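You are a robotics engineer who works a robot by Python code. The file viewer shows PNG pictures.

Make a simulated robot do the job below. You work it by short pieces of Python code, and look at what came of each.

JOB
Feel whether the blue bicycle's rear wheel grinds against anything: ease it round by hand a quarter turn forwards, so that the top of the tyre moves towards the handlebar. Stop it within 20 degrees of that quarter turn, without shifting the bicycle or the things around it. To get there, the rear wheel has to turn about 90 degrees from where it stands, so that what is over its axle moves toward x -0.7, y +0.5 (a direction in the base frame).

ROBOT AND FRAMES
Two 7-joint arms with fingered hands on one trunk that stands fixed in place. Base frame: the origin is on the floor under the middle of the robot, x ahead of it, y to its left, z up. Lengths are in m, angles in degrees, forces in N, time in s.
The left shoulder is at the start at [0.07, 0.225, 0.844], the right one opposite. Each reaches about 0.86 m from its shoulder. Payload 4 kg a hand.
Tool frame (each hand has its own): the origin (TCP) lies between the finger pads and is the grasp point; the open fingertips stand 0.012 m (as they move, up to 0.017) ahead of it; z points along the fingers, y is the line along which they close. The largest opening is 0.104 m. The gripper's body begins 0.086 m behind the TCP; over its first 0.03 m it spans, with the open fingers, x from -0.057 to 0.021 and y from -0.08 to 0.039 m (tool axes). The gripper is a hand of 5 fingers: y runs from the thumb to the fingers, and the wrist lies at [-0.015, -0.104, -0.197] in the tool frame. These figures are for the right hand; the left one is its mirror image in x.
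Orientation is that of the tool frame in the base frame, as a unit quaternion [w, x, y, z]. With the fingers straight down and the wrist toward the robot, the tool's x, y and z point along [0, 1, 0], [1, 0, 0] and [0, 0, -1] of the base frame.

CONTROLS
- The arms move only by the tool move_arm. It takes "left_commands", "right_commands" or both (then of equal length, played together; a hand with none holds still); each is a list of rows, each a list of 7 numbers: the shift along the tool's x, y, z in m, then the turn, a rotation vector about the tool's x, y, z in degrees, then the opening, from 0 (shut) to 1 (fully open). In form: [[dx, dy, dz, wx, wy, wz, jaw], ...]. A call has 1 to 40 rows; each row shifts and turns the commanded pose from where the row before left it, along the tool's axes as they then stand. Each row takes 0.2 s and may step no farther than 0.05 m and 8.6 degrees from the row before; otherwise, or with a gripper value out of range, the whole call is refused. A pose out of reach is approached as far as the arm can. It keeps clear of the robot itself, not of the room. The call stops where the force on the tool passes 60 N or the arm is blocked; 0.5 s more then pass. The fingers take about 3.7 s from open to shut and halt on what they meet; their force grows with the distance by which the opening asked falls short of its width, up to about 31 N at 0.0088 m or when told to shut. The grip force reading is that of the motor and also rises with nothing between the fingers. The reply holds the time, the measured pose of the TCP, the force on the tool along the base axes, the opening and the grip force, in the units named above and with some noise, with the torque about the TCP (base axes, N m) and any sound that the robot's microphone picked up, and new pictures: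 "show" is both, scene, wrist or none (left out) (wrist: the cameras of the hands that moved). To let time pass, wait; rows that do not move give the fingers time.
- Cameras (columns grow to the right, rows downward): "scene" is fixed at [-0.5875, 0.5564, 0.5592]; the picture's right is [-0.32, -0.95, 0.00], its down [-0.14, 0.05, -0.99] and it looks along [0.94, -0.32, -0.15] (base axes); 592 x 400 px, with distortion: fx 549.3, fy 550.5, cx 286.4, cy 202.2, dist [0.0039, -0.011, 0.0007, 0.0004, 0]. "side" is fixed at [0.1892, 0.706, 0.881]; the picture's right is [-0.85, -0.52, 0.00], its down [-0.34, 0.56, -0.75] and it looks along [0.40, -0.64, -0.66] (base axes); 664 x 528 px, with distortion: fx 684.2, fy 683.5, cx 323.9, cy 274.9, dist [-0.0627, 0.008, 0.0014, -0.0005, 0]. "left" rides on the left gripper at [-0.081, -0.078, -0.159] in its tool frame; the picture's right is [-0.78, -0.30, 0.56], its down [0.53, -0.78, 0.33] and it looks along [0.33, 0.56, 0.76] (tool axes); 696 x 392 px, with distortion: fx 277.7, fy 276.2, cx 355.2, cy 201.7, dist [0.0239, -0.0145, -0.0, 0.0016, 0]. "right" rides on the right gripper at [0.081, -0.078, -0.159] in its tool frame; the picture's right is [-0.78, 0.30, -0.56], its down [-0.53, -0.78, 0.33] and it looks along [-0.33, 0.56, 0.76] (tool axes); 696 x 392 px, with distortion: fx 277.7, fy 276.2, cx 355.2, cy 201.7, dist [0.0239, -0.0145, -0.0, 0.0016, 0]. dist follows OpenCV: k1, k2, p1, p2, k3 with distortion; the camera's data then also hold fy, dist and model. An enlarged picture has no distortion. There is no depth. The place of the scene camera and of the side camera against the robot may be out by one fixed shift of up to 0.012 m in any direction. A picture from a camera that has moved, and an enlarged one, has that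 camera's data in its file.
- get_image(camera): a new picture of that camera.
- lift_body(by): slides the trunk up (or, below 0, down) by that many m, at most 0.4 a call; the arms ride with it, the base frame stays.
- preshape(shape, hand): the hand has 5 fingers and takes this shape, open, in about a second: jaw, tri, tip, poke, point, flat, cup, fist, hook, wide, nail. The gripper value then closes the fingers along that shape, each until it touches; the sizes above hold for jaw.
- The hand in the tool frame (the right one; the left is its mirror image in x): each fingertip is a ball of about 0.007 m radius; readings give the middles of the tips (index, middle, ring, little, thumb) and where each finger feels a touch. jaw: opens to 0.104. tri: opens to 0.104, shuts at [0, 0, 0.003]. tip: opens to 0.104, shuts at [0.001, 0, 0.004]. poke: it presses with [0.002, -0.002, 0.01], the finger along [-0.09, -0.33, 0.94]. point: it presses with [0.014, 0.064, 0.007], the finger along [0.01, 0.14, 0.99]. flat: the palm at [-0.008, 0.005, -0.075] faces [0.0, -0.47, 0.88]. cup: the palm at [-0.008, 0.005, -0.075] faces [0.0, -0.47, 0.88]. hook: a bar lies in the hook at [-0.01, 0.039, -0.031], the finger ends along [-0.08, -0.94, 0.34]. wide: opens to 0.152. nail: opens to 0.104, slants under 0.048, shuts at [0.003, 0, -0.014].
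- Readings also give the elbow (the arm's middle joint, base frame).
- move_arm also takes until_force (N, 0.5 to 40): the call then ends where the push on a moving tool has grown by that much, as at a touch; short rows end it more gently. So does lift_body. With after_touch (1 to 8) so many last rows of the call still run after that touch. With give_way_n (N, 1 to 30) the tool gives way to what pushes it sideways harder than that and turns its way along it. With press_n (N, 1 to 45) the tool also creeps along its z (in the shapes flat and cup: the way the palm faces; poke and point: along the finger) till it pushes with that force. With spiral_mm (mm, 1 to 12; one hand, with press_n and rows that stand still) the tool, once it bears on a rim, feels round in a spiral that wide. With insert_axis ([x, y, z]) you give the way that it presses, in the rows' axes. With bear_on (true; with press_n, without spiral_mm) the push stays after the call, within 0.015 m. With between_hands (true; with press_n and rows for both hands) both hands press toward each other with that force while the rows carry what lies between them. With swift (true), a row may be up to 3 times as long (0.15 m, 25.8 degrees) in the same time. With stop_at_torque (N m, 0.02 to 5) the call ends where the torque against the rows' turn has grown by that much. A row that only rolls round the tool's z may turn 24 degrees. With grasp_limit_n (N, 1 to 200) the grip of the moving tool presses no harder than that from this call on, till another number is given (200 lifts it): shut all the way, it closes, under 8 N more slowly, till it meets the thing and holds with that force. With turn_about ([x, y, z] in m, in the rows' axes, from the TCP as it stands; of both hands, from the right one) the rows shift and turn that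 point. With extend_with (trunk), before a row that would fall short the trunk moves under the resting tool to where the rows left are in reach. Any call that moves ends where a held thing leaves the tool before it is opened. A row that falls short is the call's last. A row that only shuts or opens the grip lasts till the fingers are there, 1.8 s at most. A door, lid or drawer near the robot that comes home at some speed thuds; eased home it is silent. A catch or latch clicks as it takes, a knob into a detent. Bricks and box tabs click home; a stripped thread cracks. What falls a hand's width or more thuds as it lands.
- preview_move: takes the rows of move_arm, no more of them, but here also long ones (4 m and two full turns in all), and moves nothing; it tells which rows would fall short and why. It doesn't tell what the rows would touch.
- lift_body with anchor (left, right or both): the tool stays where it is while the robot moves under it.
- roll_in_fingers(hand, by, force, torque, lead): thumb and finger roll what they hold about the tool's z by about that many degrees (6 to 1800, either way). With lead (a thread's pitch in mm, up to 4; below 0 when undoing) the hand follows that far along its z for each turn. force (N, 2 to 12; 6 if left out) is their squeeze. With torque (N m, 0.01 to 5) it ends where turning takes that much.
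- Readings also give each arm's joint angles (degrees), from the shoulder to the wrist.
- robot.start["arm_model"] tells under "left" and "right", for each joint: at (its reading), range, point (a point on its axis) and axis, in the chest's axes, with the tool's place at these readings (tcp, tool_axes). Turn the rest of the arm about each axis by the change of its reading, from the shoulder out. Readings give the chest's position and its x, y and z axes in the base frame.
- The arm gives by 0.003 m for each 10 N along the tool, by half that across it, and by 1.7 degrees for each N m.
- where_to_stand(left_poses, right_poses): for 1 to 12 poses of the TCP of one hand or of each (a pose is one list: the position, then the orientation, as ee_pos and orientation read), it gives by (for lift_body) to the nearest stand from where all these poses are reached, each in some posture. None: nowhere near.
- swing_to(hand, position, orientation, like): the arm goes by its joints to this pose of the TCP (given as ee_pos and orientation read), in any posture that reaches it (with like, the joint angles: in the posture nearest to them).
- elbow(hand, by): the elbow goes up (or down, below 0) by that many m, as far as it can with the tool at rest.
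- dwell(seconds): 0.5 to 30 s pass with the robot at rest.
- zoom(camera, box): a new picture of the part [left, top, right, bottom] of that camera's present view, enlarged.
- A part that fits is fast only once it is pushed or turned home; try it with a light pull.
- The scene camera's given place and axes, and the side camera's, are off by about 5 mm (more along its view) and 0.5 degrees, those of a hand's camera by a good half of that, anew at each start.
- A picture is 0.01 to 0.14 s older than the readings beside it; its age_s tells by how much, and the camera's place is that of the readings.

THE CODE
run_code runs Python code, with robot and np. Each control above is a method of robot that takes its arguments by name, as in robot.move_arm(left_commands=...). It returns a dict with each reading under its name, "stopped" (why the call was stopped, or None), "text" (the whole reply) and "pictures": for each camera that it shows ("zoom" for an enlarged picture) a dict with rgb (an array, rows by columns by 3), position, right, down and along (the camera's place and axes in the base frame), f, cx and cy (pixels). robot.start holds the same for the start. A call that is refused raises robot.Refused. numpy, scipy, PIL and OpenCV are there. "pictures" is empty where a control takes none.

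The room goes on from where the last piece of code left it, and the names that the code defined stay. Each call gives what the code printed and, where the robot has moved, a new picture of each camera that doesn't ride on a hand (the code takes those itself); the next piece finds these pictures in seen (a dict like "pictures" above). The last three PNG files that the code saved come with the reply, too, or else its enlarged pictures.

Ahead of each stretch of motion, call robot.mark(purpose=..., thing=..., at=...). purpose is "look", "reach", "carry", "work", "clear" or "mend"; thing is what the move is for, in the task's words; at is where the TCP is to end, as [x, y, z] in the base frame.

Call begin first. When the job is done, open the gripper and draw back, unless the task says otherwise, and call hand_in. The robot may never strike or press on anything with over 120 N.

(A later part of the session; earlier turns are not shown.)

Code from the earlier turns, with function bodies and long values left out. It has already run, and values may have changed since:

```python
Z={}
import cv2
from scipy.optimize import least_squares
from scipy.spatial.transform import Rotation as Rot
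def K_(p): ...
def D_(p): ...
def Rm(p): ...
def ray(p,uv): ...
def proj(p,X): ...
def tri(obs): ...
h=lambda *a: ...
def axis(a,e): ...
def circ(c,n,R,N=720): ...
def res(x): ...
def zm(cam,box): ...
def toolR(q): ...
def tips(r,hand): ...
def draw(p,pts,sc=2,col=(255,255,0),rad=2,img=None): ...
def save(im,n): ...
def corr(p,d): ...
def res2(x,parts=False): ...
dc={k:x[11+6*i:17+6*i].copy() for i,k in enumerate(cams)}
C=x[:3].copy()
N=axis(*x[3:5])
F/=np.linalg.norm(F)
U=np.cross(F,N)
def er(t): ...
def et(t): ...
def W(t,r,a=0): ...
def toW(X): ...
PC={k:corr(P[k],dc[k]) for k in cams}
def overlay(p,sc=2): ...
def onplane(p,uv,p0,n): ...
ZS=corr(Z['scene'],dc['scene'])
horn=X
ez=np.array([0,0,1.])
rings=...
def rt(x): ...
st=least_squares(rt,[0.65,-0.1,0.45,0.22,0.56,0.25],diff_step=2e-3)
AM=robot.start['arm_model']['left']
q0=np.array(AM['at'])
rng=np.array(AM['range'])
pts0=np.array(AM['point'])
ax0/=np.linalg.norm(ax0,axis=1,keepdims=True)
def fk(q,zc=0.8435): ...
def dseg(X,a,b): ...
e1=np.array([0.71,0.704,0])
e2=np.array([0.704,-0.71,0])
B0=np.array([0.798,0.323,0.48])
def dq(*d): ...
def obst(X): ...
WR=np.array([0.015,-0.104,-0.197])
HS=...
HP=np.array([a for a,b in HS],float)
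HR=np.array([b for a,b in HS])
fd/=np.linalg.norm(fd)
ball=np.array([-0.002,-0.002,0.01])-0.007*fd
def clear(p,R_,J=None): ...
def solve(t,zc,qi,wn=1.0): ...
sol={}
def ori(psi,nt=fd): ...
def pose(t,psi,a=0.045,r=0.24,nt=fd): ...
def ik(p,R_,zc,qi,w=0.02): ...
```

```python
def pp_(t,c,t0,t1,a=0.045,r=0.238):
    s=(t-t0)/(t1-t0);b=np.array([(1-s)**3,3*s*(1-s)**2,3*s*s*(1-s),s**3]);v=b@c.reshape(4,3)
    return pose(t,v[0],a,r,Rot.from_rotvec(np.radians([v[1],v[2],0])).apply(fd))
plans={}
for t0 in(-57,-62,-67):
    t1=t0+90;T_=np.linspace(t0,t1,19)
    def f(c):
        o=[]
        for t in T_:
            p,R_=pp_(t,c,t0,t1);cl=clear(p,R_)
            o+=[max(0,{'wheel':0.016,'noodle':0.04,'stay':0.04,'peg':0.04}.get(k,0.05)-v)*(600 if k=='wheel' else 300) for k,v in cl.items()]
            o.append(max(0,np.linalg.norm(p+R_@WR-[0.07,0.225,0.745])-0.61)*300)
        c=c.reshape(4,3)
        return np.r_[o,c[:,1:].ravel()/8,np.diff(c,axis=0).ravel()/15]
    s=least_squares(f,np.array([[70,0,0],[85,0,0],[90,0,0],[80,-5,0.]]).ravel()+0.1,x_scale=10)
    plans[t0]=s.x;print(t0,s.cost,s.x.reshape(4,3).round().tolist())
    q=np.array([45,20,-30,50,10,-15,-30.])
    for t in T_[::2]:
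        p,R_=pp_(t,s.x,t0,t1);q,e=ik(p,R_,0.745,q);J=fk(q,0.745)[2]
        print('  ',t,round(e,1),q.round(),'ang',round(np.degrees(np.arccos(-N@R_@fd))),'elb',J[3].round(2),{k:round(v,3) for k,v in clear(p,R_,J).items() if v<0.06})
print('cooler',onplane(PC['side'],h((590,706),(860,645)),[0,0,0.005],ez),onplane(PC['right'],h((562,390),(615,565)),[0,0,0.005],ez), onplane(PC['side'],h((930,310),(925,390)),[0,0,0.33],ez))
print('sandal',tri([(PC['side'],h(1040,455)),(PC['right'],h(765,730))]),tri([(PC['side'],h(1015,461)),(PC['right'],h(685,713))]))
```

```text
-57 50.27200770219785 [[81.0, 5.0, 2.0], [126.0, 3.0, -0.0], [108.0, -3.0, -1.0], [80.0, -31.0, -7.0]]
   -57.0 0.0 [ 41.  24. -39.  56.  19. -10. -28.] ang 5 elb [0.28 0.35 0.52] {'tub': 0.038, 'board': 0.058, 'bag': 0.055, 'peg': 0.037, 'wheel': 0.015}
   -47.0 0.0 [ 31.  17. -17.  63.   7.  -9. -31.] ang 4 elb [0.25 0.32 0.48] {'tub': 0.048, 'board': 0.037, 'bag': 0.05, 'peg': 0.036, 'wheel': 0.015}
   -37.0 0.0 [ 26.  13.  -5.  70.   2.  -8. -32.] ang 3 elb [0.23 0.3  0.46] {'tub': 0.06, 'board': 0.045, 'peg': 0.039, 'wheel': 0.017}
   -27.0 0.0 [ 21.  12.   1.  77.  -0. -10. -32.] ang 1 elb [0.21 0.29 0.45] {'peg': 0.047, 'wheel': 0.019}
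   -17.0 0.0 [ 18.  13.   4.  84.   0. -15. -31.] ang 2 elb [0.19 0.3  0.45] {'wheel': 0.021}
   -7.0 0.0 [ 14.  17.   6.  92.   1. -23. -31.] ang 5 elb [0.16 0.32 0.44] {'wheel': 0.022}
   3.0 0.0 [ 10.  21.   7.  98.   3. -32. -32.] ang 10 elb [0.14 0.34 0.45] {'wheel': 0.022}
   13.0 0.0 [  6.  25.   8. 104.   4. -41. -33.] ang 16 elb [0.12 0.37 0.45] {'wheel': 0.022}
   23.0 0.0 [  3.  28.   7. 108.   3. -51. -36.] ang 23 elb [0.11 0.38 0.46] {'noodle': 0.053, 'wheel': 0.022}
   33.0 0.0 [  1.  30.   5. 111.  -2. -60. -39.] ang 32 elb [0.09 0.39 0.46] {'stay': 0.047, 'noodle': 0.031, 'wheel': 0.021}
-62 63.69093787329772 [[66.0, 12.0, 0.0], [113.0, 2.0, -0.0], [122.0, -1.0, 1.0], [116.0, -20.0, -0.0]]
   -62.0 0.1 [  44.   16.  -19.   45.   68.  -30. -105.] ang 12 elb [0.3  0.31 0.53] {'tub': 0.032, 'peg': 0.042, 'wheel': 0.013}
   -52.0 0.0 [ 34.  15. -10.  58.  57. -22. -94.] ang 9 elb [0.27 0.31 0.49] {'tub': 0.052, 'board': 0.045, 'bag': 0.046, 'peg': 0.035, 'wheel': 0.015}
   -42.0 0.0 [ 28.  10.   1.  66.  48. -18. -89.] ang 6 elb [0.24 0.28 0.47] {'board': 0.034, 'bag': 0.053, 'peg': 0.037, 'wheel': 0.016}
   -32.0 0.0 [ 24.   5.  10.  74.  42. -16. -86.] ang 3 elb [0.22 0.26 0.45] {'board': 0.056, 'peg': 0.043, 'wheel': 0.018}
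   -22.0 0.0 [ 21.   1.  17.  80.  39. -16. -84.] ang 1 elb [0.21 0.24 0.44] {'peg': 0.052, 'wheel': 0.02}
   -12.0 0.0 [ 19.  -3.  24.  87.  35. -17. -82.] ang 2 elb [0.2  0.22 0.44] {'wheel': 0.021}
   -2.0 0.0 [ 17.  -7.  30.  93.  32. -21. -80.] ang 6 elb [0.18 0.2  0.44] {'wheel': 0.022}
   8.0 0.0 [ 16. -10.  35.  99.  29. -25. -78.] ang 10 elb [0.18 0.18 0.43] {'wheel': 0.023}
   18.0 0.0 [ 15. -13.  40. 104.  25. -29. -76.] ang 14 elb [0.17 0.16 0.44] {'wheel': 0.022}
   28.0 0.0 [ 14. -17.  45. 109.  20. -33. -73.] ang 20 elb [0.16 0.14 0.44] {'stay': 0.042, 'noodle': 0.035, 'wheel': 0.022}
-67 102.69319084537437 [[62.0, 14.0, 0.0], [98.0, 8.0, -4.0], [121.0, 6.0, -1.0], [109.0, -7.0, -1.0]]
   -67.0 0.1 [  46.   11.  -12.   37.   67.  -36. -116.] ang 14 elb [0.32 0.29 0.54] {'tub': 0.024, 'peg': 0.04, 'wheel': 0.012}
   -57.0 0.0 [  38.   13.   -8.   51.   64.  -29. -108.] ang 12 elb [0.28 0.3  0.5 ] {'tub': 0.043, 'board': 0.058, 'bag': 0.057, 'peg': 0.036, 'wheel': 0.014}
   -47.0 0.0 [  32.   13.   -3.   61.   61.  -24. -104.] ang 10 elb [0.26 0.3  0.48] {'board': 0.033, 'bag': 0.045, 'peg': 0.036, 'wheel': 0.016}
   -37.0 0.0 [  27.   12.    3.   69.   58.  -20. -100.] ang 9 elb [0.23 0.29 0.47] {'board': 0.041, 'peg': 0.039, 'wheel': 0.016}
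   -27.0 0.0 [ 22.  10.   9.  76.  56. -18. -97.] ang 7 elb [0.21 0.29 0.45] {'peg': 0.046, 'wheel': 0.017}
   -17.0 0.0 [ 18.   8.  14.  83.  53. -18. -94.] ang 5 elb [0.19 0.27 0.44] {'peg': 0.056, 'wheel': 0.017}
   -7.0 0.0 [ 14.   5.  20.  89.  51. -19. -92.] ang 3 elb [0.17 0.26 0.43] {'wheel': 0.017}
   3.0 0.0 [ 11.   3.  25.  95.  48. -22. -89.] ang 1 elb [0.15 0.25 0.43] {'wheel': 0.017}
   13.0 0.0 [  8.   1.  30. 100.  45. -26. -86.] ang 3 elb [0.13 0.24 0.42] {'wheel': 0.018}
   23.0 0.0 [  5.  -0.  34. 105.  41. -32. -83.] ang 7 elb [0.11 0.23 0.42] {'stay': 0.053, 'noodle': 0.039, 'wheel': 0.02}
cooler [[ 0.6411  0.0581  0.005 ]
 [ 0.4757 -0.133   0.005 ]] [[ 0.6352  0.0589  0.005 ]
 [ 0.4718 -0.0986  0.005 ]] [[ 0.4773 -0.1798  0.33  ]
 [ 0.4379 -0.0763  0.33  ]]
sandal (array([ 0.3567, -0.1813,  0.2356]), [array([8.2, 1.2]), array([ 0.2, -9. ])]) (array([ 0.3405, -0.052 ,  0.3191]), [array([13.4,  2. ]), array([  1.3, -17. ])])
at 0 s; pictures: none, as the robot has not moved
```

```python
from scipy.spatial.transform import Slerp
t0,t1=-58,32;cf=plans[-57].copy()
def SP(t,a=0.045): return pp_(t,cf,t0,t1,a)
def quat(R_): q=Rot.from_matrix(R_).as_quat();return [q[3],q[0],q[1],q[2]]
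def cur(r): return np.array(r['left_ee_pos']),toolR(r['left_orientation'])
def rows(p,R_,poses,jaw=1):
    o=[]
    for pn,Rn in poses:
        o.append([*map(float,R_.T@(pn-p)),*map(float,np.degrees(Rot.from_matrix(R_.T@Rn).as_rotvec())),jaw]);p,R_=pn,Rn
    return o
def bez(ps,Ra,Rb,n,ease=True):
    sl=Slerp([0,1],Rot.from_matrix([Ra,Rb]));o=[]
    for s in np.arange(1,n+1)/n:
        if ease: s=0.35*s+0.65*s*s*(3-2*s)
        s=min(s,1.0);q=np.array(ps)
        while len(q)>1: q=(1-s)*q[:-1]+s*q[1:]
        o.append((q[0],sl(s).as_matrix()))
    return o
def check(poses,zc,q):
    for p,R_ in poses:
        q,e=ik(p,R_,zc,q);J=fk(q,zc)[2]
        print(p.round(3),toW(p+R_@ball).round(3),round(e,1),J[3].round(2),{k:round(v,3) for k,v in clear(p,R_,J).items() if v<0.07})
    return q
pS,RS=SP(t0);print(pS,RS)
p_,R_=cur(robot.start)
print('turn',np.degrees(Rot.from_matrix(R_.T@RS).magnitude()))
pA=np.array([0.66,0.315,0.48])
path1=bez([p_,np.array([0.43,0.335,0.48]),pA],R_,RS,14)
q=check(path1,0.8435,q0)
pB=pA-[0,0,0.07];pH=SP(t0,0.058)[0]
path2=bez([pB,pH+[-0.04,0.03,0.012],pH],RS,RS,8)
print();q=check([(pB,RS)]+path2,0.7735,q)
print(robot.preview_move(left_commands=rows(p_,R_,path1))['text'])
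print(robot.preview_move(left_commands=rows(p_,R_,path1+path2+[SP(t) for t in range(t0,t1+1,10)]))['text'])
print(robot.where_to_stand(left_poses=[[*map(float,SP(t)[0]),*map(float,quat(SP(t)[1]))] for t in range(t0,t1+1,15)])['text'])
```

```text
[0.7844 0.259  0.3695] [[ 0.3387  0.5945  0.7293]
 [ 0.5721 -0.7455  0.342 ]
 [ 0.747   0.3014 -0.5926]]
turn 67.690509917054
[0.288 0.343 0.419] [79.238  0.262  0.247] 0.0 [-0.11  0.44  0.67] {}
[0.304 0.342 0.425] [76.414  0.25   0.243] 0.0 [-0.1   0.44  0.67] {}
[0.325 0.341 0.433] [72.442  0.236  0.239] 0.0 [-0.09  0.45  0.66] {}
[0.351 0.339 0.441] [67.164  0.22   0.232] 0.0 [-0.07  0.45  0.65] {}
[0.381 0.337 0.449] [60.373  0.203  0.224] 0.0 [-0.05  0.45  0.64] {}
[0.414 0.335 0.457] [51.877  0.188  0.215] 0.0 [-0.02  0.46  0.63] {}
[0.449 0.332 0.464] [41.665  0.176  0.204] 0.0 [0.   0.46 0.62] {}
[0.486 0.329 0.469] [30.138  0.17   0.192] 0.0 [0.03 0.46 0.61] {}
[0.523 0.326 0.474] [18.22   0.169  0.179] 0.0 [0.06 0.45 0.61] {}
[0.559 0.324 0.477] [7.084 0.175 0.166] 0.0 [0.09 0.45 0.6 ] {}
[0.592 0.321 0.478] [-2.364  0.184  0.153] 0.0 [0.11 0.45 0.6 ] {}
[0.621 0.318 0.48 ] [-9.729  0.196  0.142] 0.0 [0.14 0.44 0.6 ] {}
[0.644 0.316 0.48 ] [-14.989   0.207   0.133] 0.0 [0.15 0.44 0.61] {}
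[0.66  0.315 0.48 ] [-18.252   0.215   0.126] 0.0 [0.17 0.44 0.61] {}

[0.66  0.315 0.41 ] [-24.695   0.161   0.087] 0.0 [0.17 0.44 0.54] {'wheel': 0.061}
[0.671 0.31  0.407] [-28.643   0.166   0.084] 0.0 [0.18 0.43 0.54] {'peg': 0.064, 'wheel': 0.057}
[0.688 0.302 0.402] [-34.447   0.173   0.078] 0.0 [0.19 0.42 0.54] {'peg': 0.051, 'wheel': 0.051}
[0.708 0.292 0.397] [-40.663   0.185   0.073] 0.0 [0.21 0.4  0.53] {'tub': 0.06, 'peg': 0.039, 'wheel': 0.044}
[0.729 0.281 0.391] [-46.3     0.198   0.068] 0.0 [0.23 0.39 0.54] {'tub': 0.049, 'peg': 0.031, 'wheel': 0.037}
[0.747 0.271 0.386] [-50.897   0.212   0.063] 0.0 [0.25 0.37 0.54] {'tub': 0.04, 'board': 0.064, 'bag': 0.065, 'peg': 0.03, 'wheel': 0.033}
[0.762 0.262 0.382] [-54.352   0.224   0.06 ] 0.0 [0.27 0.35 0.54] {'tub': 0.033, 'board': 0.063, 'bag': 0.06, 'peg': 0.033, 'wheel': 0.03}
[0.772 0.254 0.379] [-56.706   0.233   0.059] 0.0 [0.28 0.34 0.54] {'tub': 0.028, 'board': 0.064, 'bag': 0.059, 'peg': 0.038, 'wheel': 0.028}
[0.778 0.25  0.377] [-58.      0.238   0.058] 0.0 [0.28 0.33 0.55] {'tub': 0.025, 'board': 0.064, 'bag': 0.059, 'peg': 0.041, 'wheel': 0.028}
every row is in reach
left fingertips at the last pose, as now bent (base frame): [[0.694, 0.27, 0.492], [0.701, 0.279, 0.505], [0.704, 0.287, 0.52], [0.693, 0.291, 0.541], [0.625, 0.36, 0.462]]
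every row is in reach
left fingertips at the last pose, as now bent (base frame): [[0.588, 0.452, 0.419], [0.595, 0.46, 0.433], [0.6, 0.464, 0.449], [0.596, 0.456, 0.472], [0.484, 0.501, 0.438]]
by: -0.3
at 0 s; pictures: scene, side
```

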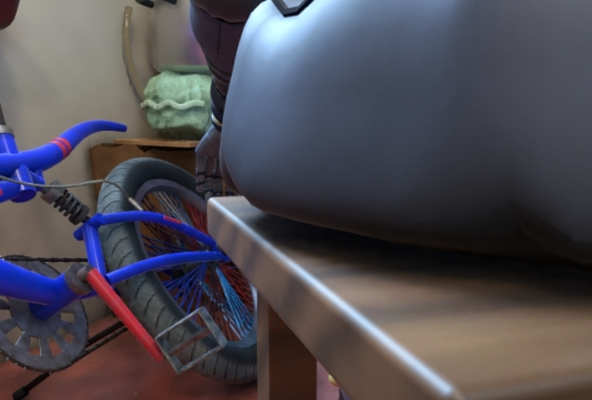

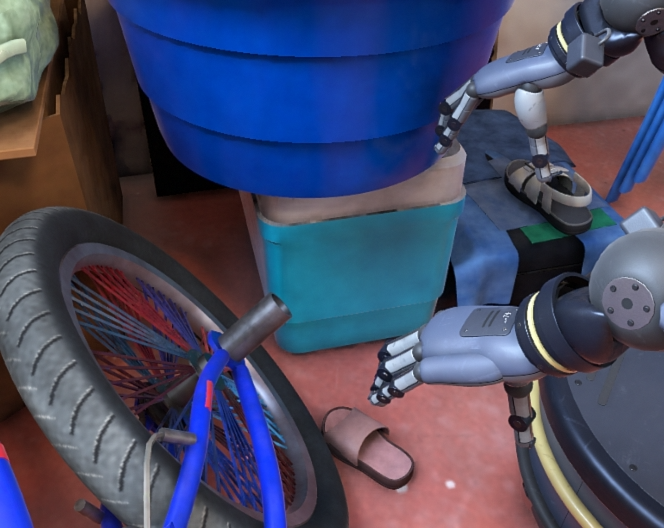

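```python
robot.mark(purpose='reach',thing="the blue bicycle's rear wheel",at=[float(v) for v in pS])
r=robot.preshape(shape='poke',hand='left');print(r['text'])
p_,R_=cur(r)
r=robot.move_arm(left_commands=rows(p_,R_,path1),show='wrist');print(r['text'])
L1=r['pictures']['left'];save(overlay(corr(L1,np.zeros(6))),'a.png')
```

```text
time_s: 1.6
left_ee_pos: [0.2772, 0.3434, 0.4148]
left_orientation: [-0.001, 0.707, 0.707, 0.0]
left_force: [0.0, -0.2, 0.9]
left_wrist_torque: [-0.01, 0.0, -0.03]
left_gripper_width: 0.0
left_grip_force: 0.1
left_shape: poke
left_fingertips: [[-0.0009, 0.0073, 0.0053], [0.0086, -0.0038, -0.0449], [0.0248, -0.007, -0.0504], [0.0384, -0.0089, -0.0559], [-0.0113, 0.0009, -0.0371]]
left_joint angles: [-53.4, 39.0, 15.5, 134.3, 21.4, -46.0, 23.9]
left_elbow: [-0.1233, 0.4383, 0.6778]
right_ee_pos: [0.3673, 0.0613, 0.4834]
right_orientation: [0.0, 0.707, 0.707, 0.0]
right_force: [0.3, -0.9, 0.3]
right_wrist_torque: [-0.03, -0.01, 0.02]
right_gripper_width: 0.1037
right_grip_force: 0.2
right_shape: jaw
right_fingertips: [[0.0066, 0.058, 0.003], [-0.0108, 0.0587, 0.0034], [-0.0284, 0.0592, 0.0004], [-0.0425, 0.0564, -0.0192], [-0.0007, -0.0596, 0.0013]]
right_joint angles: [4.1, -7.3, -53.8, 116.5, -30.5, -99.3, 41.9]
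right_elbow: [0.1067, -0.1657, 0.5213]
trunk travel left (down, up): [-0.339, 0.601]
chest position: [-0.0001, -0.0008, 0.8435]
chest axes: [[1.0, 0.0, 0.0], [0.0, 1.0, -0.0002], [0.0, 0.0002, 1.0]]
time_s: 5.0
left_ee_pos: [0.6592, 0.3156, 0.4814]
left_orientation: [-0.013, 0.818, 0.358, 0.451]
left_force: [-0.2, 0.7, -0.6]
left_wrist_torque: [0.01, 0.01, 0.0]
left_gripper_width: 0.0
left_grip_force: 0.1
left_shape: poke
left_fingertips: [[-0.0015, 0.0005, 0.0027], [0.0085, -0.0041, -0.0473], [0.0252, -0.007, -0.0553], [0.0376, -0.0077, -0.0614], [-0.0059, -0.0033, -0.0408]]
left_joint angles: [18.5, 41.7, -30.6, 89.5, 6.4, -18.0, -10.8]
left_elbow: [0.1666, 0.4372, 0.6084]
right_ee_pos: [0.3673, 0.0615, 0.4833]
right_orientation: [0.0, 0.707, 0.707, 0.0]
right_force: [-1.2, 0.7, 0.0]
right_wrist_torque: [0.02, 0.01, -0.01]
right_gripper_width: 0.1037
right_grip_force: 0.2
right_shape: jaw
right_fingertips: [[0.0066, 0.058, 0.003], [-0.0108, 0.0587, 0.0034], [-0.0284, 0.0592, 0.0004], [-0.0425, 0.0564, -0.0192], [-0.0007, -0.0596, 0.0013]]
right_joint angles: [4.1, -7.3, -53.8, 116.4, -30.5, -99.3, 41.9]
right_elbow: [0.1067, -0.1657, 0.5213]
left joints allow a turn about the tool's z of: [240.0, -50.0]
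trunk travel left (down, up): [-0.339, 0.601]
chest position: [-0.0001, -0.0008, 0.8435]
chest axes: [[1.0, 0.0, 0.0], [0.0, 1.0, -0.0002], [0.0, 0.0002, 1.0]]
at 5 s; pictures: scene, side, a.png
```

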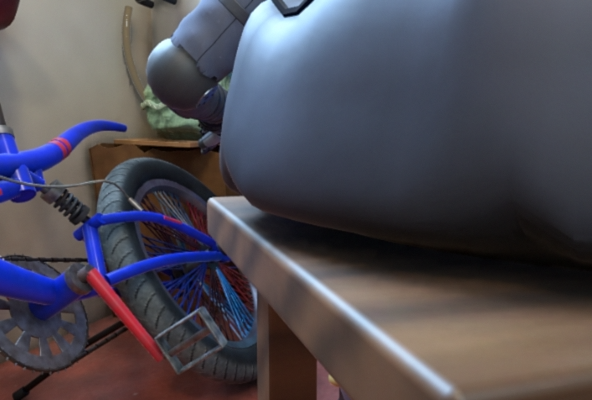

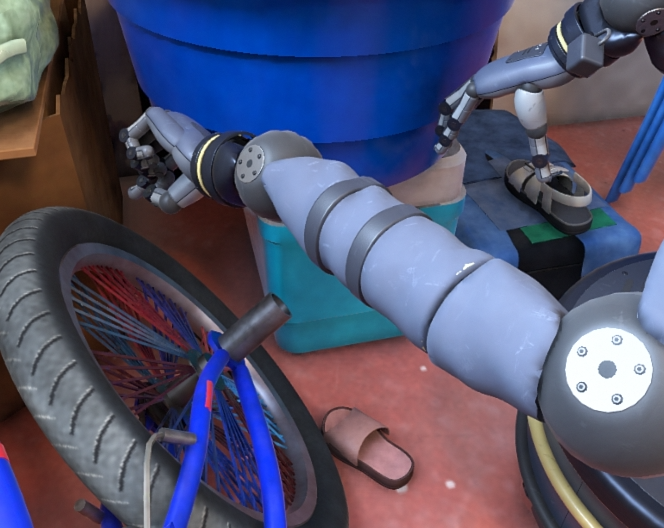

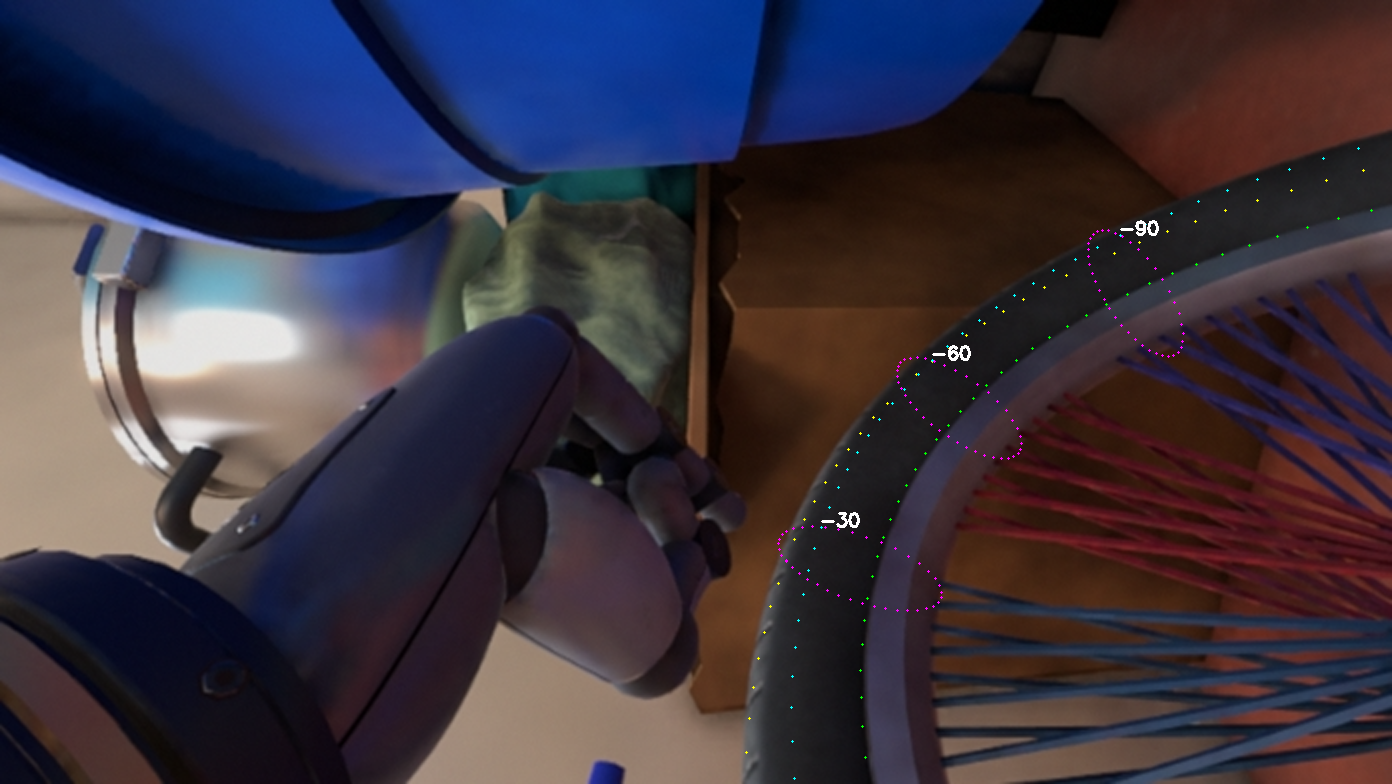

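```python
def ringp(z,rr): return [[0.689+rr*np.cos(t),-0.075+rr*np.sin(t),z] for t in np.linspace(0,6.283,200)]
def env(im,p):
    draw(p,ringp(0.479,0.245)+ringp(0.59,0.262)+ringp(0.72,0.30),2,(255,128,0),2,im)
    draw(p,[B0+[0,0,.013]+s*e for e in(e1,e2) for s in np.linspace(0,.3,30)],2,(255,0,0),2,im);return im
save(env(draw(L1,[]),L1),'a.png')
z=corr(zm('side',[90,70,310,245]),dc['side'])
p_,R_=cur(r);im=draw(z,tips(r,'left'),rad=4)
for X,rr in zip(p_+HP@R_.T,HR):
    u=proj(z,X)[0]*2;d=(X-z['position'])@z['along'];cv2.circle(im,(int(u[0]),int(u[1])),int(2*z['f']*rr/d),(0,255,0),1)
save(im,'b.png')
```

```text
at 5 s; pictures: a.png, b.png
```

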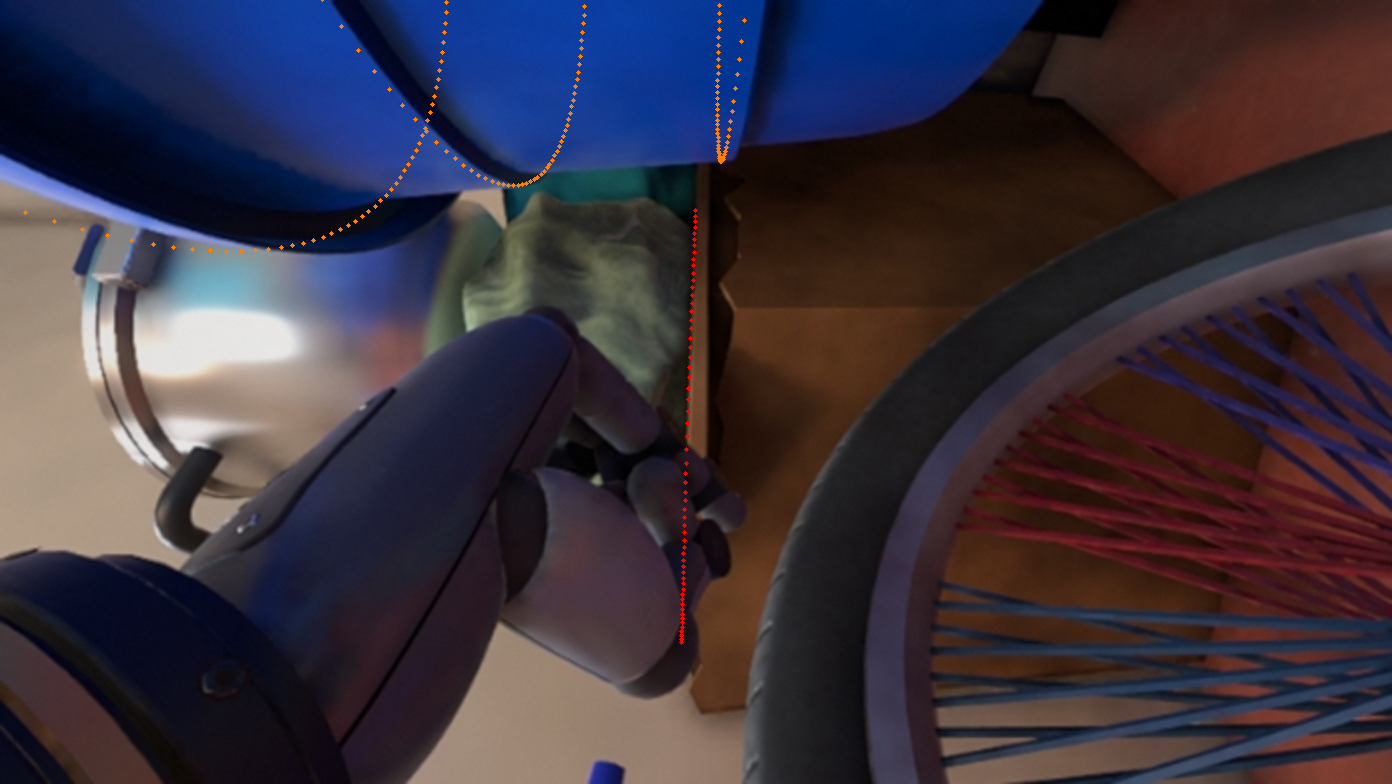

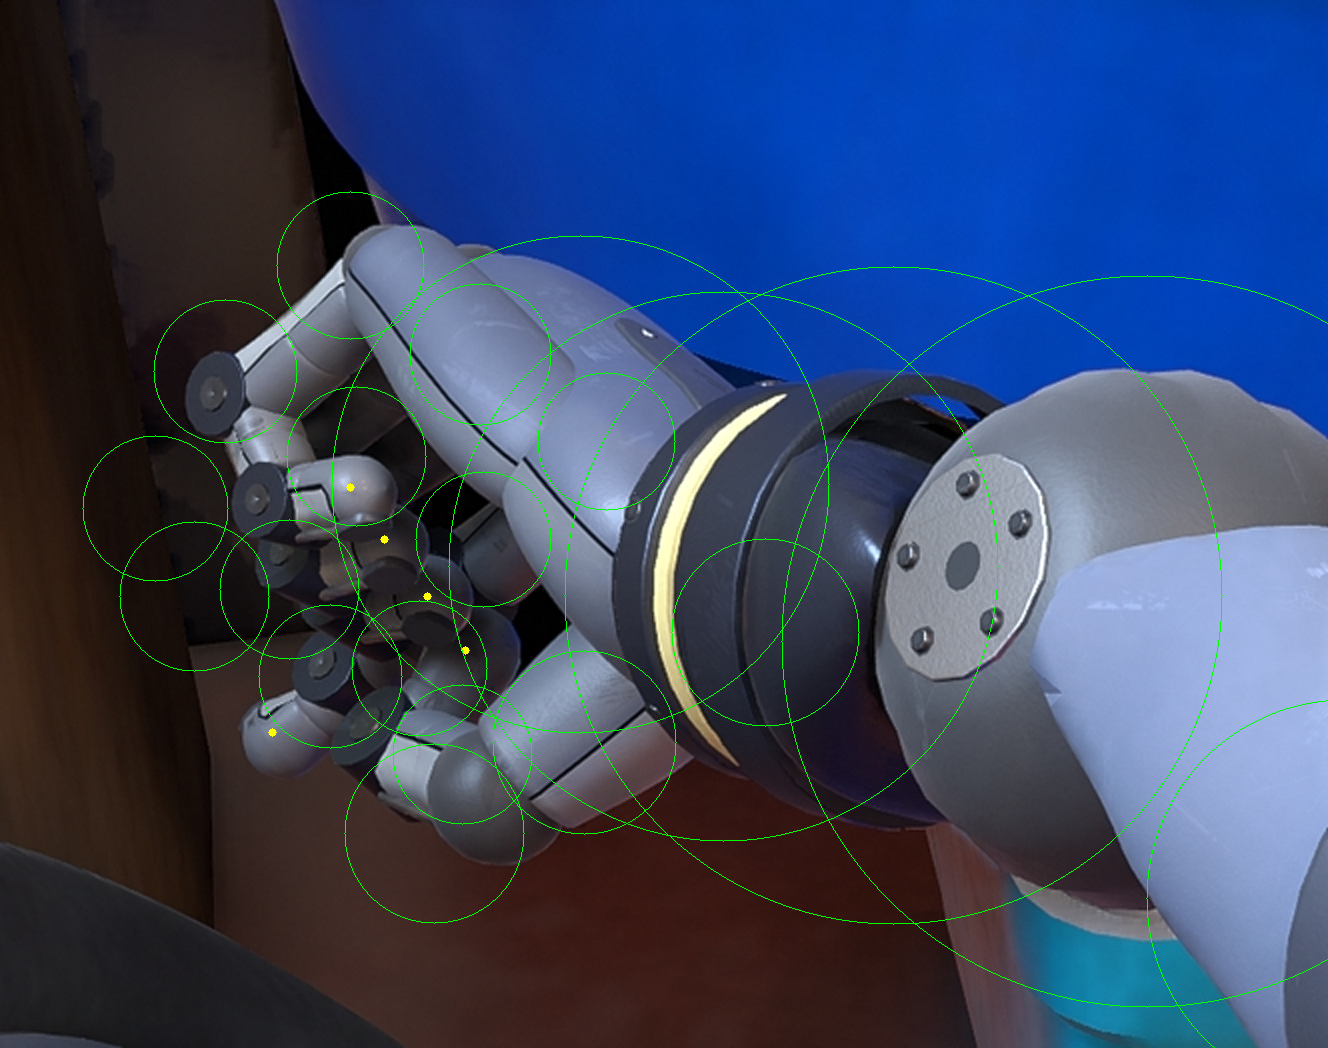

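```python
def brief(r):
    p,R_=cur(r);print('stop',r['stopped'],'t',r['time_s'],'tip',toW(tips(r,'left')[0]).round(4),'F',r['left_force'],'q',r['left_joint angles'],'elb',r['left_elbow'],'chest',r['chest position'],'Fr',r['right_force'])
    for k in r:
        if k not in robot.start: print('  ',k,r[k])
r=robot.lift_body(by=-0.07);brief(r)
if not r['stopped']:
    p_,R_=cur(r);pH=SP(t0,0.058)[0]
    r=robot.move_arm(left_commands=rows(p_,R_,bez([p_,pH+[-0.04,0.03,0.012],pH],R_,RS,9)),show='wrist');brief(r)
    L2=r['pictures']['left'];save(overlay(L2),'a.png')
```

```text
stop None t 6.4 tip [-23.8823   0.1644   0.088 ] F [0.6, 0.9, 0.0] q [18.7, 41.8, -30.8, 89.5, 6.4, -18.1, -10.4] elb [0.1681, 0.4373, 0.543] chest [0.0004, -0.0003, 0.7739] Fr [-0.2, -0.6, 0.0]
stop None t 8.6 tip [-58.0511   0.2383   0.0591] F [-0.1, 0.4, 0.0] q [40.4, 22.0, -41.3, 52.8, 5.9, -7.7, -15.2] elb [0.2832, 0.3365, 0.5449] chest [0.0005, -0.0003, 0.774] Fr [0.3, -0.2, 1.5]
   left joints allow a turn about the tool's z of [20.0, -50.0]
at 9 s; pictures: scene, side, a.png
```

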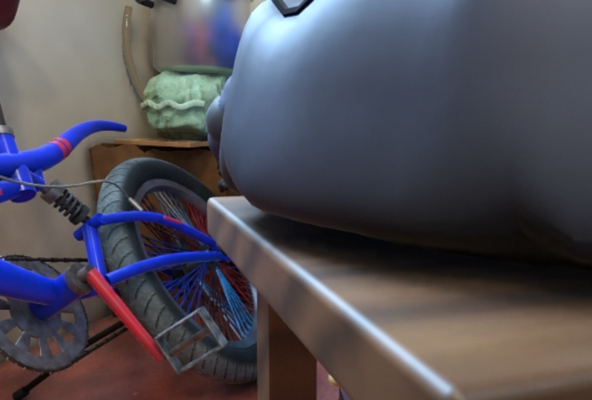

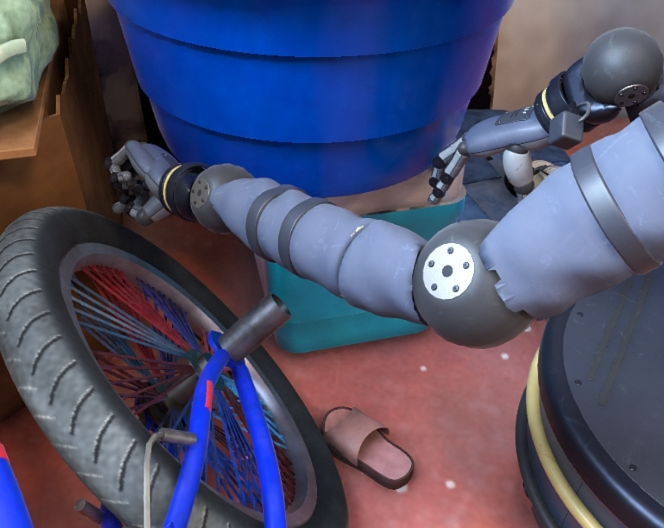

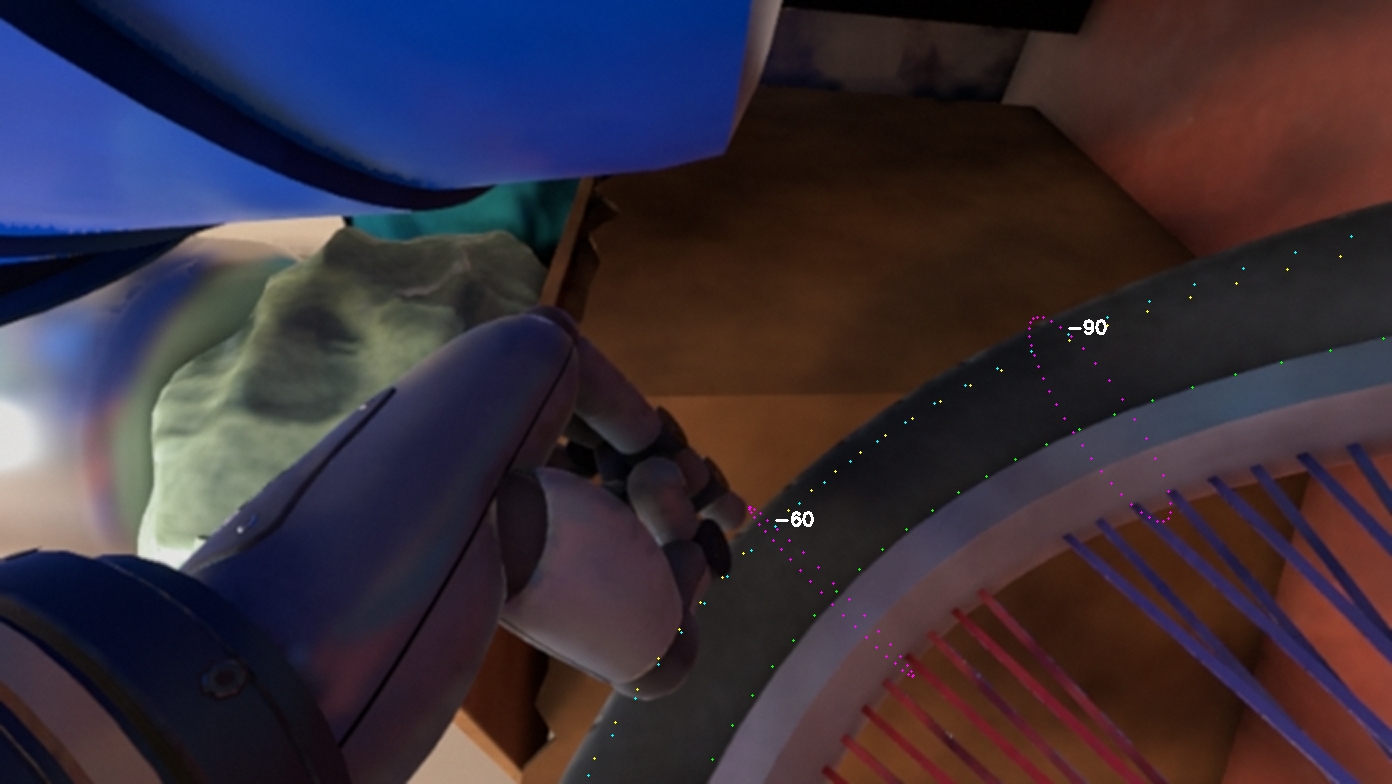

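```python
p_,R_=cur(r)
st_=np.cumsum([0.002]*3+[0.001]*18)
r=robot.move_arm(left_commands=rows(p_,R_,[(p_-N*s,R_) for s in st_]),until_force=3,show='wrist');brief(r);print(r['text'])
L3=r['pictures']['left']
def unwrap(p,a=0.0,r0=0.09,r1=0.28):
    T_,R2=np.meshgrid(np.radians(np.arange(-180,180,0.25)),np.linspace(r1,r0,150))
    X=C+a*N+R2[...,None]*(np.cos(T_)[...,None]*U+np.sin(T_)[...,None]*F)
    uv=np.nan_to_num(proj(p,X.reshape(-1,3)),nan=-100).reshape(*T_.shape,2).astype(np.float32)
    im=cv2.remap(p['rgb'],uv[...,0],uv[...,1],cv2.INTER_LINEAR)
    im=(255*(im/255.)**0.7).astype(np.uint8)
    for t in range(-180,180,30):
        cv2.line(im,((t+180)*4,0),((t+180)*4,25),(255,255,0),1);cv2.putText(im,str(t),((t+180)*4+2,15),0,0.45,(255,255,0),1)
    return im
ref=unwrap(PC['left'])
save(np.vstack([ref,unwrap(PC['right']),unwrap(L3),unwrap(ZS),unwrap(PC['side'])]),'b.png');save(draw(L3,[]),'a.png')
```

```text
stop None t 13.0 tip [-58.1379   0.238    0.0355] F [-0.9, -0.4, 1.2] q [43.8, 21.2, -45.1, 43.9, 8.0, -1.4, -14.4] elb [0.295, 0.3291, 0.5603] chest [0.0003, -0.0004, 0.774] Fr [0.3, -0.5, -0.8]
   left_touch [[0.0024, 0.0021, 0.01], None, None, None, None]
   left joints allow a turn about the tool's z of [10.0, -70.0]
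time_s: 13.0
left_ee_pos: [0.7889, 0.2649, 0.3624]
left_orientation: [-0.01, 0.819, 0.355, 0.45]
left_force: [-0.9, -0.4, 1.2]
left_wrist_torque: [0.0, 0.04, 0.0]
left_gripper_width: 0.0
left_grip_force: 0.0
left_shape: poke
left_fingertips: [[-0.0015, 0.0005, 0.0027], [0.0085, -0.0041, -0.0473], [0.0252, -0.007, -0.0553], [0.0376, -0.0077, -0.0614], [-0.0059, -0.0033, -0.0408]]
left_touch: [[0.0024, 0.0021, 0.01], -, -, -, -]
left_joint angles: [43.8, 21.2, -45.1, 43.9, 8.0, -1.4, -14.4]
left_elbow: [0.295, 0.3291, 0.5603]
right_ee_pos: [0.3668, 0.0613, 0.4127]
right_orientation: [0.0, 0.707, 0.707, 0.0]
right_force: [0.3, -0.5, -0.8]
right_wrist_torque: [-0.02, 0.03, 0.02]
right_gripper_width: 0.1037
right_grip_force: 0.1
right_shape: jaw
right_fingertips: [[0.0066, 0.058, 0.003], [-0.0108, 0.0587, 0.0034], [-0.0284, 0.0592, 0.0004], [-0.0425, 0.0564, -0.0192], [-0.0007, -0.0596, 0.0013]]
right_joint angles: [4.2, -7.2, -53.8, 116.5, -30.4, -99.3, 42.0]
right_elbow: [0.1058, -0.1669, 0.4502]
left joints allow a turn about the tool's z of: [10.0, -70.0]
trunk travel left (down, up): [-0.269, 0.671]
chest position: [0.0003, -0.0004, 0.774]
chest axes: [[1.0, 0.0, 0.0001], [0.0, 1.0, 0.0], [-0.0001, 0.0, 1.0]]
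at 13 s; pictures: scene, side, b.png, a.png
```

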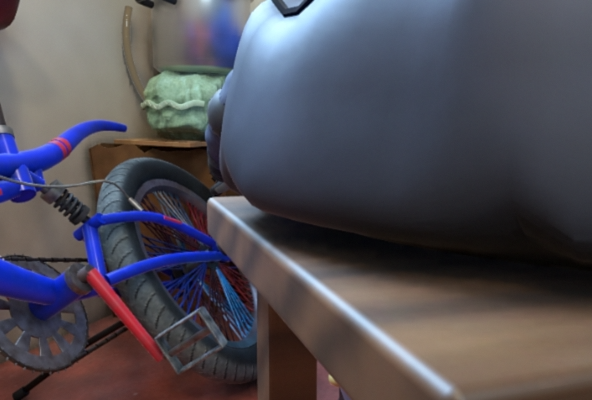

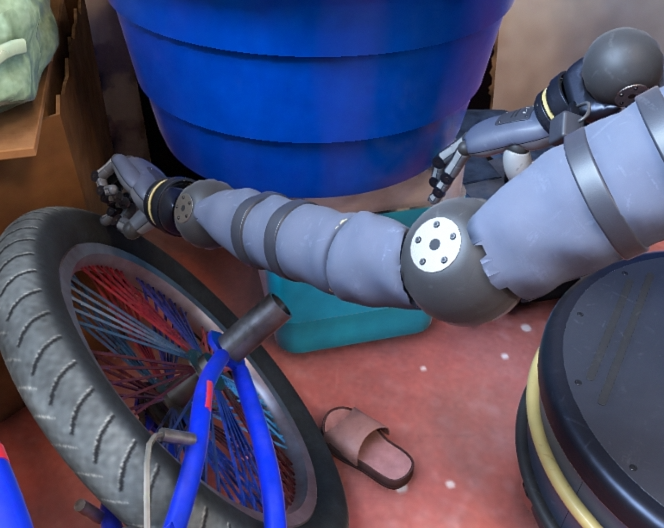

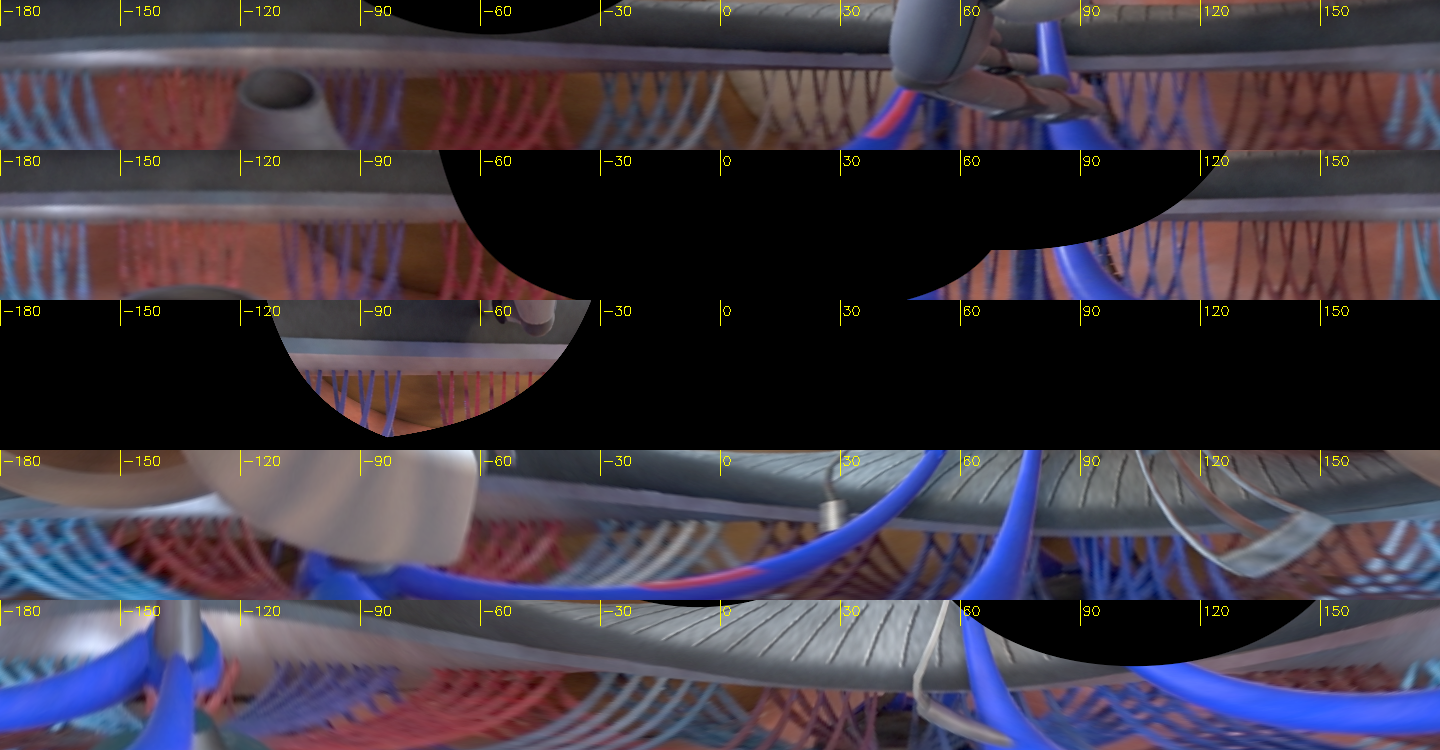

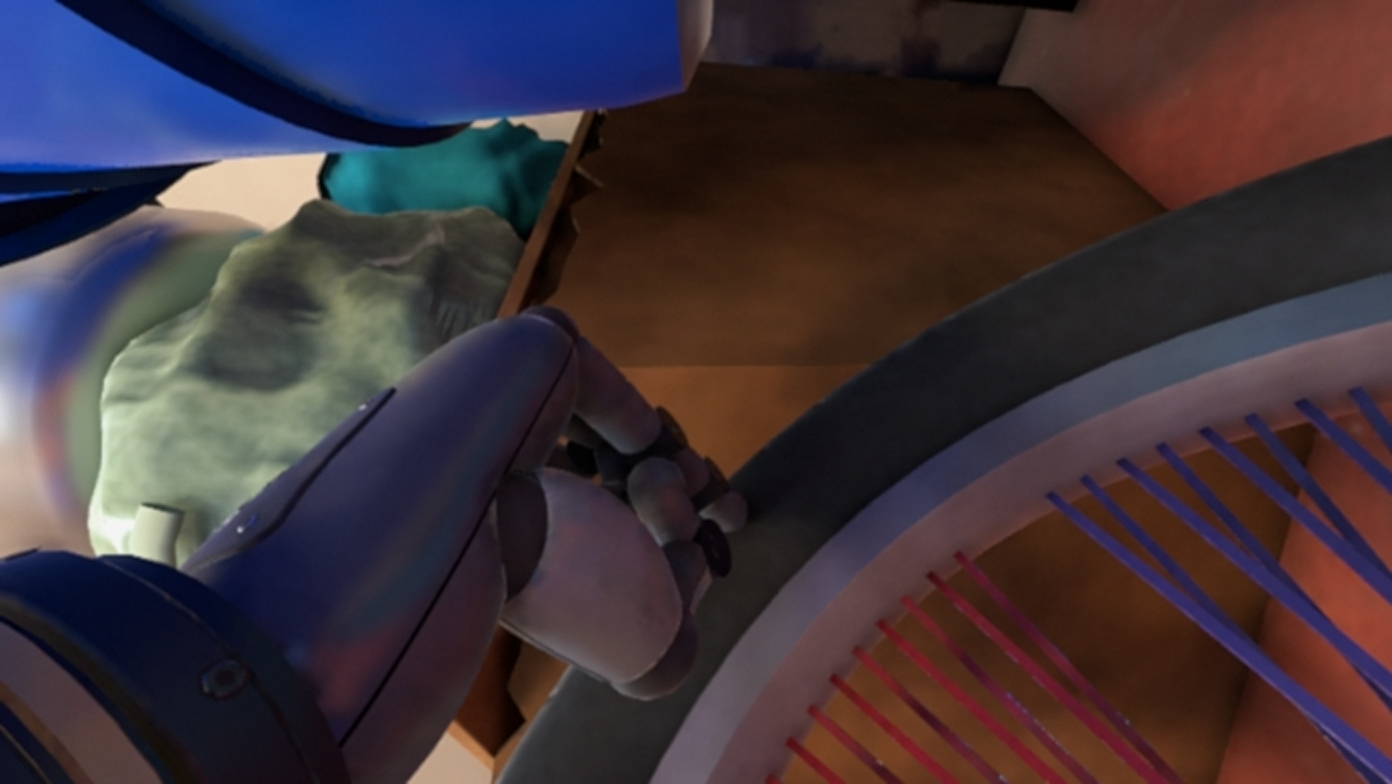

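```python
def stroke(r,tb_,n):
    p_,R_=cur(r);w=toW(p_+R_@ball)
    v=np.ones(n);v[:3]=[.25,.55,.85];v[-3:]=[.8,.5,.2];s=np.cumsum(v)/v.sum()
    return p_,R_,[pp_(w[0]+(tb_-w[0])*k,cf,t0,t1,w[2],w[1]) for k in s]
p_,R_,ps=stroke(r,32,19)
check(ps,0.774,np.array(r['left_joint angles']))
ok=min(v for p,Q in ps for k,v in clear(p,Q).items() if k!='wheel')>0.018
if ok:
    p_,R_,ps=stroke(r,-28,17)
    robot.mark(purpose='work',thing="the blue bicycle's rear wheel",at=[float(v) for v in SP(32,0.0355)[0]])
    r=robot.move_arm(left_commands=[[0,0,0,0,0,0,1]]*2+rows(p_,R_,ps),press_n=6,show='wrist');brief(r);print(r['text'])
    L4=r['pictures']['left'];S4=corr(zm('side',[0,180,360,528]),dc['side'])
    save(np.vstack([ref,unwrap(L3),unwrap(L4),unwrap(PC['side']),unwrap(S4)]),'b.png');save(draw(L4,[]),'a.png')
```

```text
[0.788 0.269 0.366] [-57.008   0.238   0.035] 0.0 [0.29 0.33 0.55] {'tub': 0.047, 'board': 0.056, 'bag': 0.056, 'peg': 0.033, 'wheel': 0.005}
[0.785 0.278 0.375] [-53.929   0.238   0.035] 0.0 [0.28 0.32 0.54] {'tub': 0.048, 'board': 0.048, 'bag': 0.051, 'peg': 0.032, 'wheel': 0.005}
[0.779 0.292 0.388] [-49.171   0.238   0.035] 0.0 [0.26 0.31 0.52] {'tub': 0.05, 'board': 0.037, 'bag': 0.049, 'peg': 0.032, 'wheel': 0.005}
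[0.771 0.309 0.401] [-43.573   0.238   0.035] 0.0 [0.25 0.3  0.51] {'tub': 0.055, 'board': 0.03, 'bag': 0.058, 'peg': 0.033, 'wheel': 0.006}
[0.761 0.326 0.414] [-37.975   0.238   0.035] 0.0 [0.23 0.29 0.5 ] {'tub': 0.062, 'board': 0.039, 'peg': 0.035, 'wheel': 0.007}
[0.749 0.342 0.425] [-32.377   0.238   0.035] 0.0 [0.22 0.29 0.49] {'board': 0.052, 'peg': 0.038, 'wheel': 0.008}
[0.736 0.359 0.434] [-26.779   0.238   0.035] 0.0 [0.21 0.29 0.48] {'board': 0.065, 'peg': 0.043, 'wheel': 0.01}
[0.722 0.375 0.442] [-21.181   0.238   0.035] 0.0 [0.2  0.3  0.48] {'peg': 0.051, 'wheel': 0.011}
[0.706 0.391 0.448] [-15.583   0.238   0.035] 0.0 [0.18 0.31 0.47] {'peg': 0.061, 'wheel': 0.012}
[0.689 0.406 0.452] [-9.985  0.238  0.035] 0.0 [0.17 0.32 0.47] {'wheel': 0.012}
[0.671 0.42  0.455] [-4.387  0.238  0.035] 0.0 [0.16 0.33 0.47] {'wheel': 0.012}
[0.652 0.433 0.455] [1.211 0.238 0.035] 0.0 [0.14 0.35 0.48] {'wheel': 0.012}
[0.633 0.445 0.454] [6.809 0.238 0.035] 0.0 [0.13 0.36 0.48] {'wheel': 0.012}
[0.613 0.456 0.451] [12.407  0.238  0.035] 0.0 [0.12 0.38 0.48] {'wheel': 0.012}
[0.592 0.465 0.446] [18.005  0.238  0.035] 0.0 [0.11 0.39 0.49] {'noodle': 0.064, 'wheel': 0.012}
[0.572 0.473 0.44 ] [23.603  0.238  0.035] 0.0 [0.1  0.39 0.49] {'stay': 0.068, 'noodle': 0.047, 'wheel': 0.012}
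[0.556 0.478 0.433] [28.081  0.238  0.035] 0.0 [0.09 0.4  0.49] {'stay': 0.057, 'noodle': 0.035, 'wheel': 0.011}
[0.546 0.481 0.428] [30.88   0.238  0.035] 0.0 [0.09 0.4  0.49] {'stay': 0.05, 'noodle': 0.028, 'wheel': 0.011}
[0.542 0.482 0.426] [32.     0.238  0.035] 0.0 [0.09 0.4  0.5 ] {'stay': 0.047, 'noodle': 0.026, 'wheel': 0.011}
stop None t 17.2 tip [-28.3467   0.2373   0.0338] F [-1.5, -5.8, 3.3] q [22.9, 11.9, 0.1, 67.6, -5.2, -1.8, -26.7] elb [0.2172, 0.2918, 0.4829] chest [0.0002, -0.0007, 0.774] Fr [-0.3, 0.2, 0.3]
   left_touch [[-0.0038, 0.0042, 0.0103], None, None, None, None]
   left joints allow a turn about the tool's z of [230.0, -40.0]
time_s: 17.2
left_ee_pos: [0.741, 0.3549, 0.43]
left_orientation: [0.036, 0.685, 0.506, 0.523]
left_force: [-1.5, -5.8, 3.3]
left_wrist_torque: [-0.03, -0.05, -0.06]
left_gripper_width: 0.0
left_grip_force: 0.1
left_shape: poke
left_fingertips: [[-0.002, 0.0003, 0.0028], [0.0085, -0.0041, -0.0473], [0.0252, -0.007, -0.0553], [0.0376, -0.0077, -0.0614], [-0.0059, -0.0033, -0.0408]]
left_touch: [[-0.0038, 0.0042, 0.0103], -, -, -, -]
left_joint angles: [22.9, 11.9, 0.1, 67.6, -5.2, -1.8, -26.7]
left_elbow: [0.2172, 0.2918, 0.4829]
right_ee_pos: [0.3668, 0.0612, 0.4127]
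right_orientation: [0.0, 0.707, 0.708, 0.0]
right_force: [-0.3, 0.2, 0.3]
right_wrist_torque: [0.02, 0.01, 0.0]
right_gripper_width: 0.1037
right_grip_force: 0.0
right_shape: jaw
right_fingertips: [[0.0066, 0.058, 0.003], [-0.0108, 0.0587, 0.0034], [-0.0284, 0.0592, 0.0004], [-0.0425, 0.0564, -0.0192], [-0.0007, -0.0596, 0.0013]]
right_joint angles: [4.2, -7.2, -53.8, 116.5, -30.4, -99.3, 42.0]
right_elbow: [0.1058, -0.1669, 0.4502]
left joints allow a turn about the tool's z of: [230.0, -40.0]
trunk travel left (down, up): [-0.269, 0.671]
chest position: [0.0002, -0.0007, 0.774]
chest axes: [[1.0, 0.0001, 0.0003], [-0.0001, 1.0, 0.0004], [-0.0003, -0.0004, 1.0]]
at 17 s; pictures: scene, side, b.png, a.png
```

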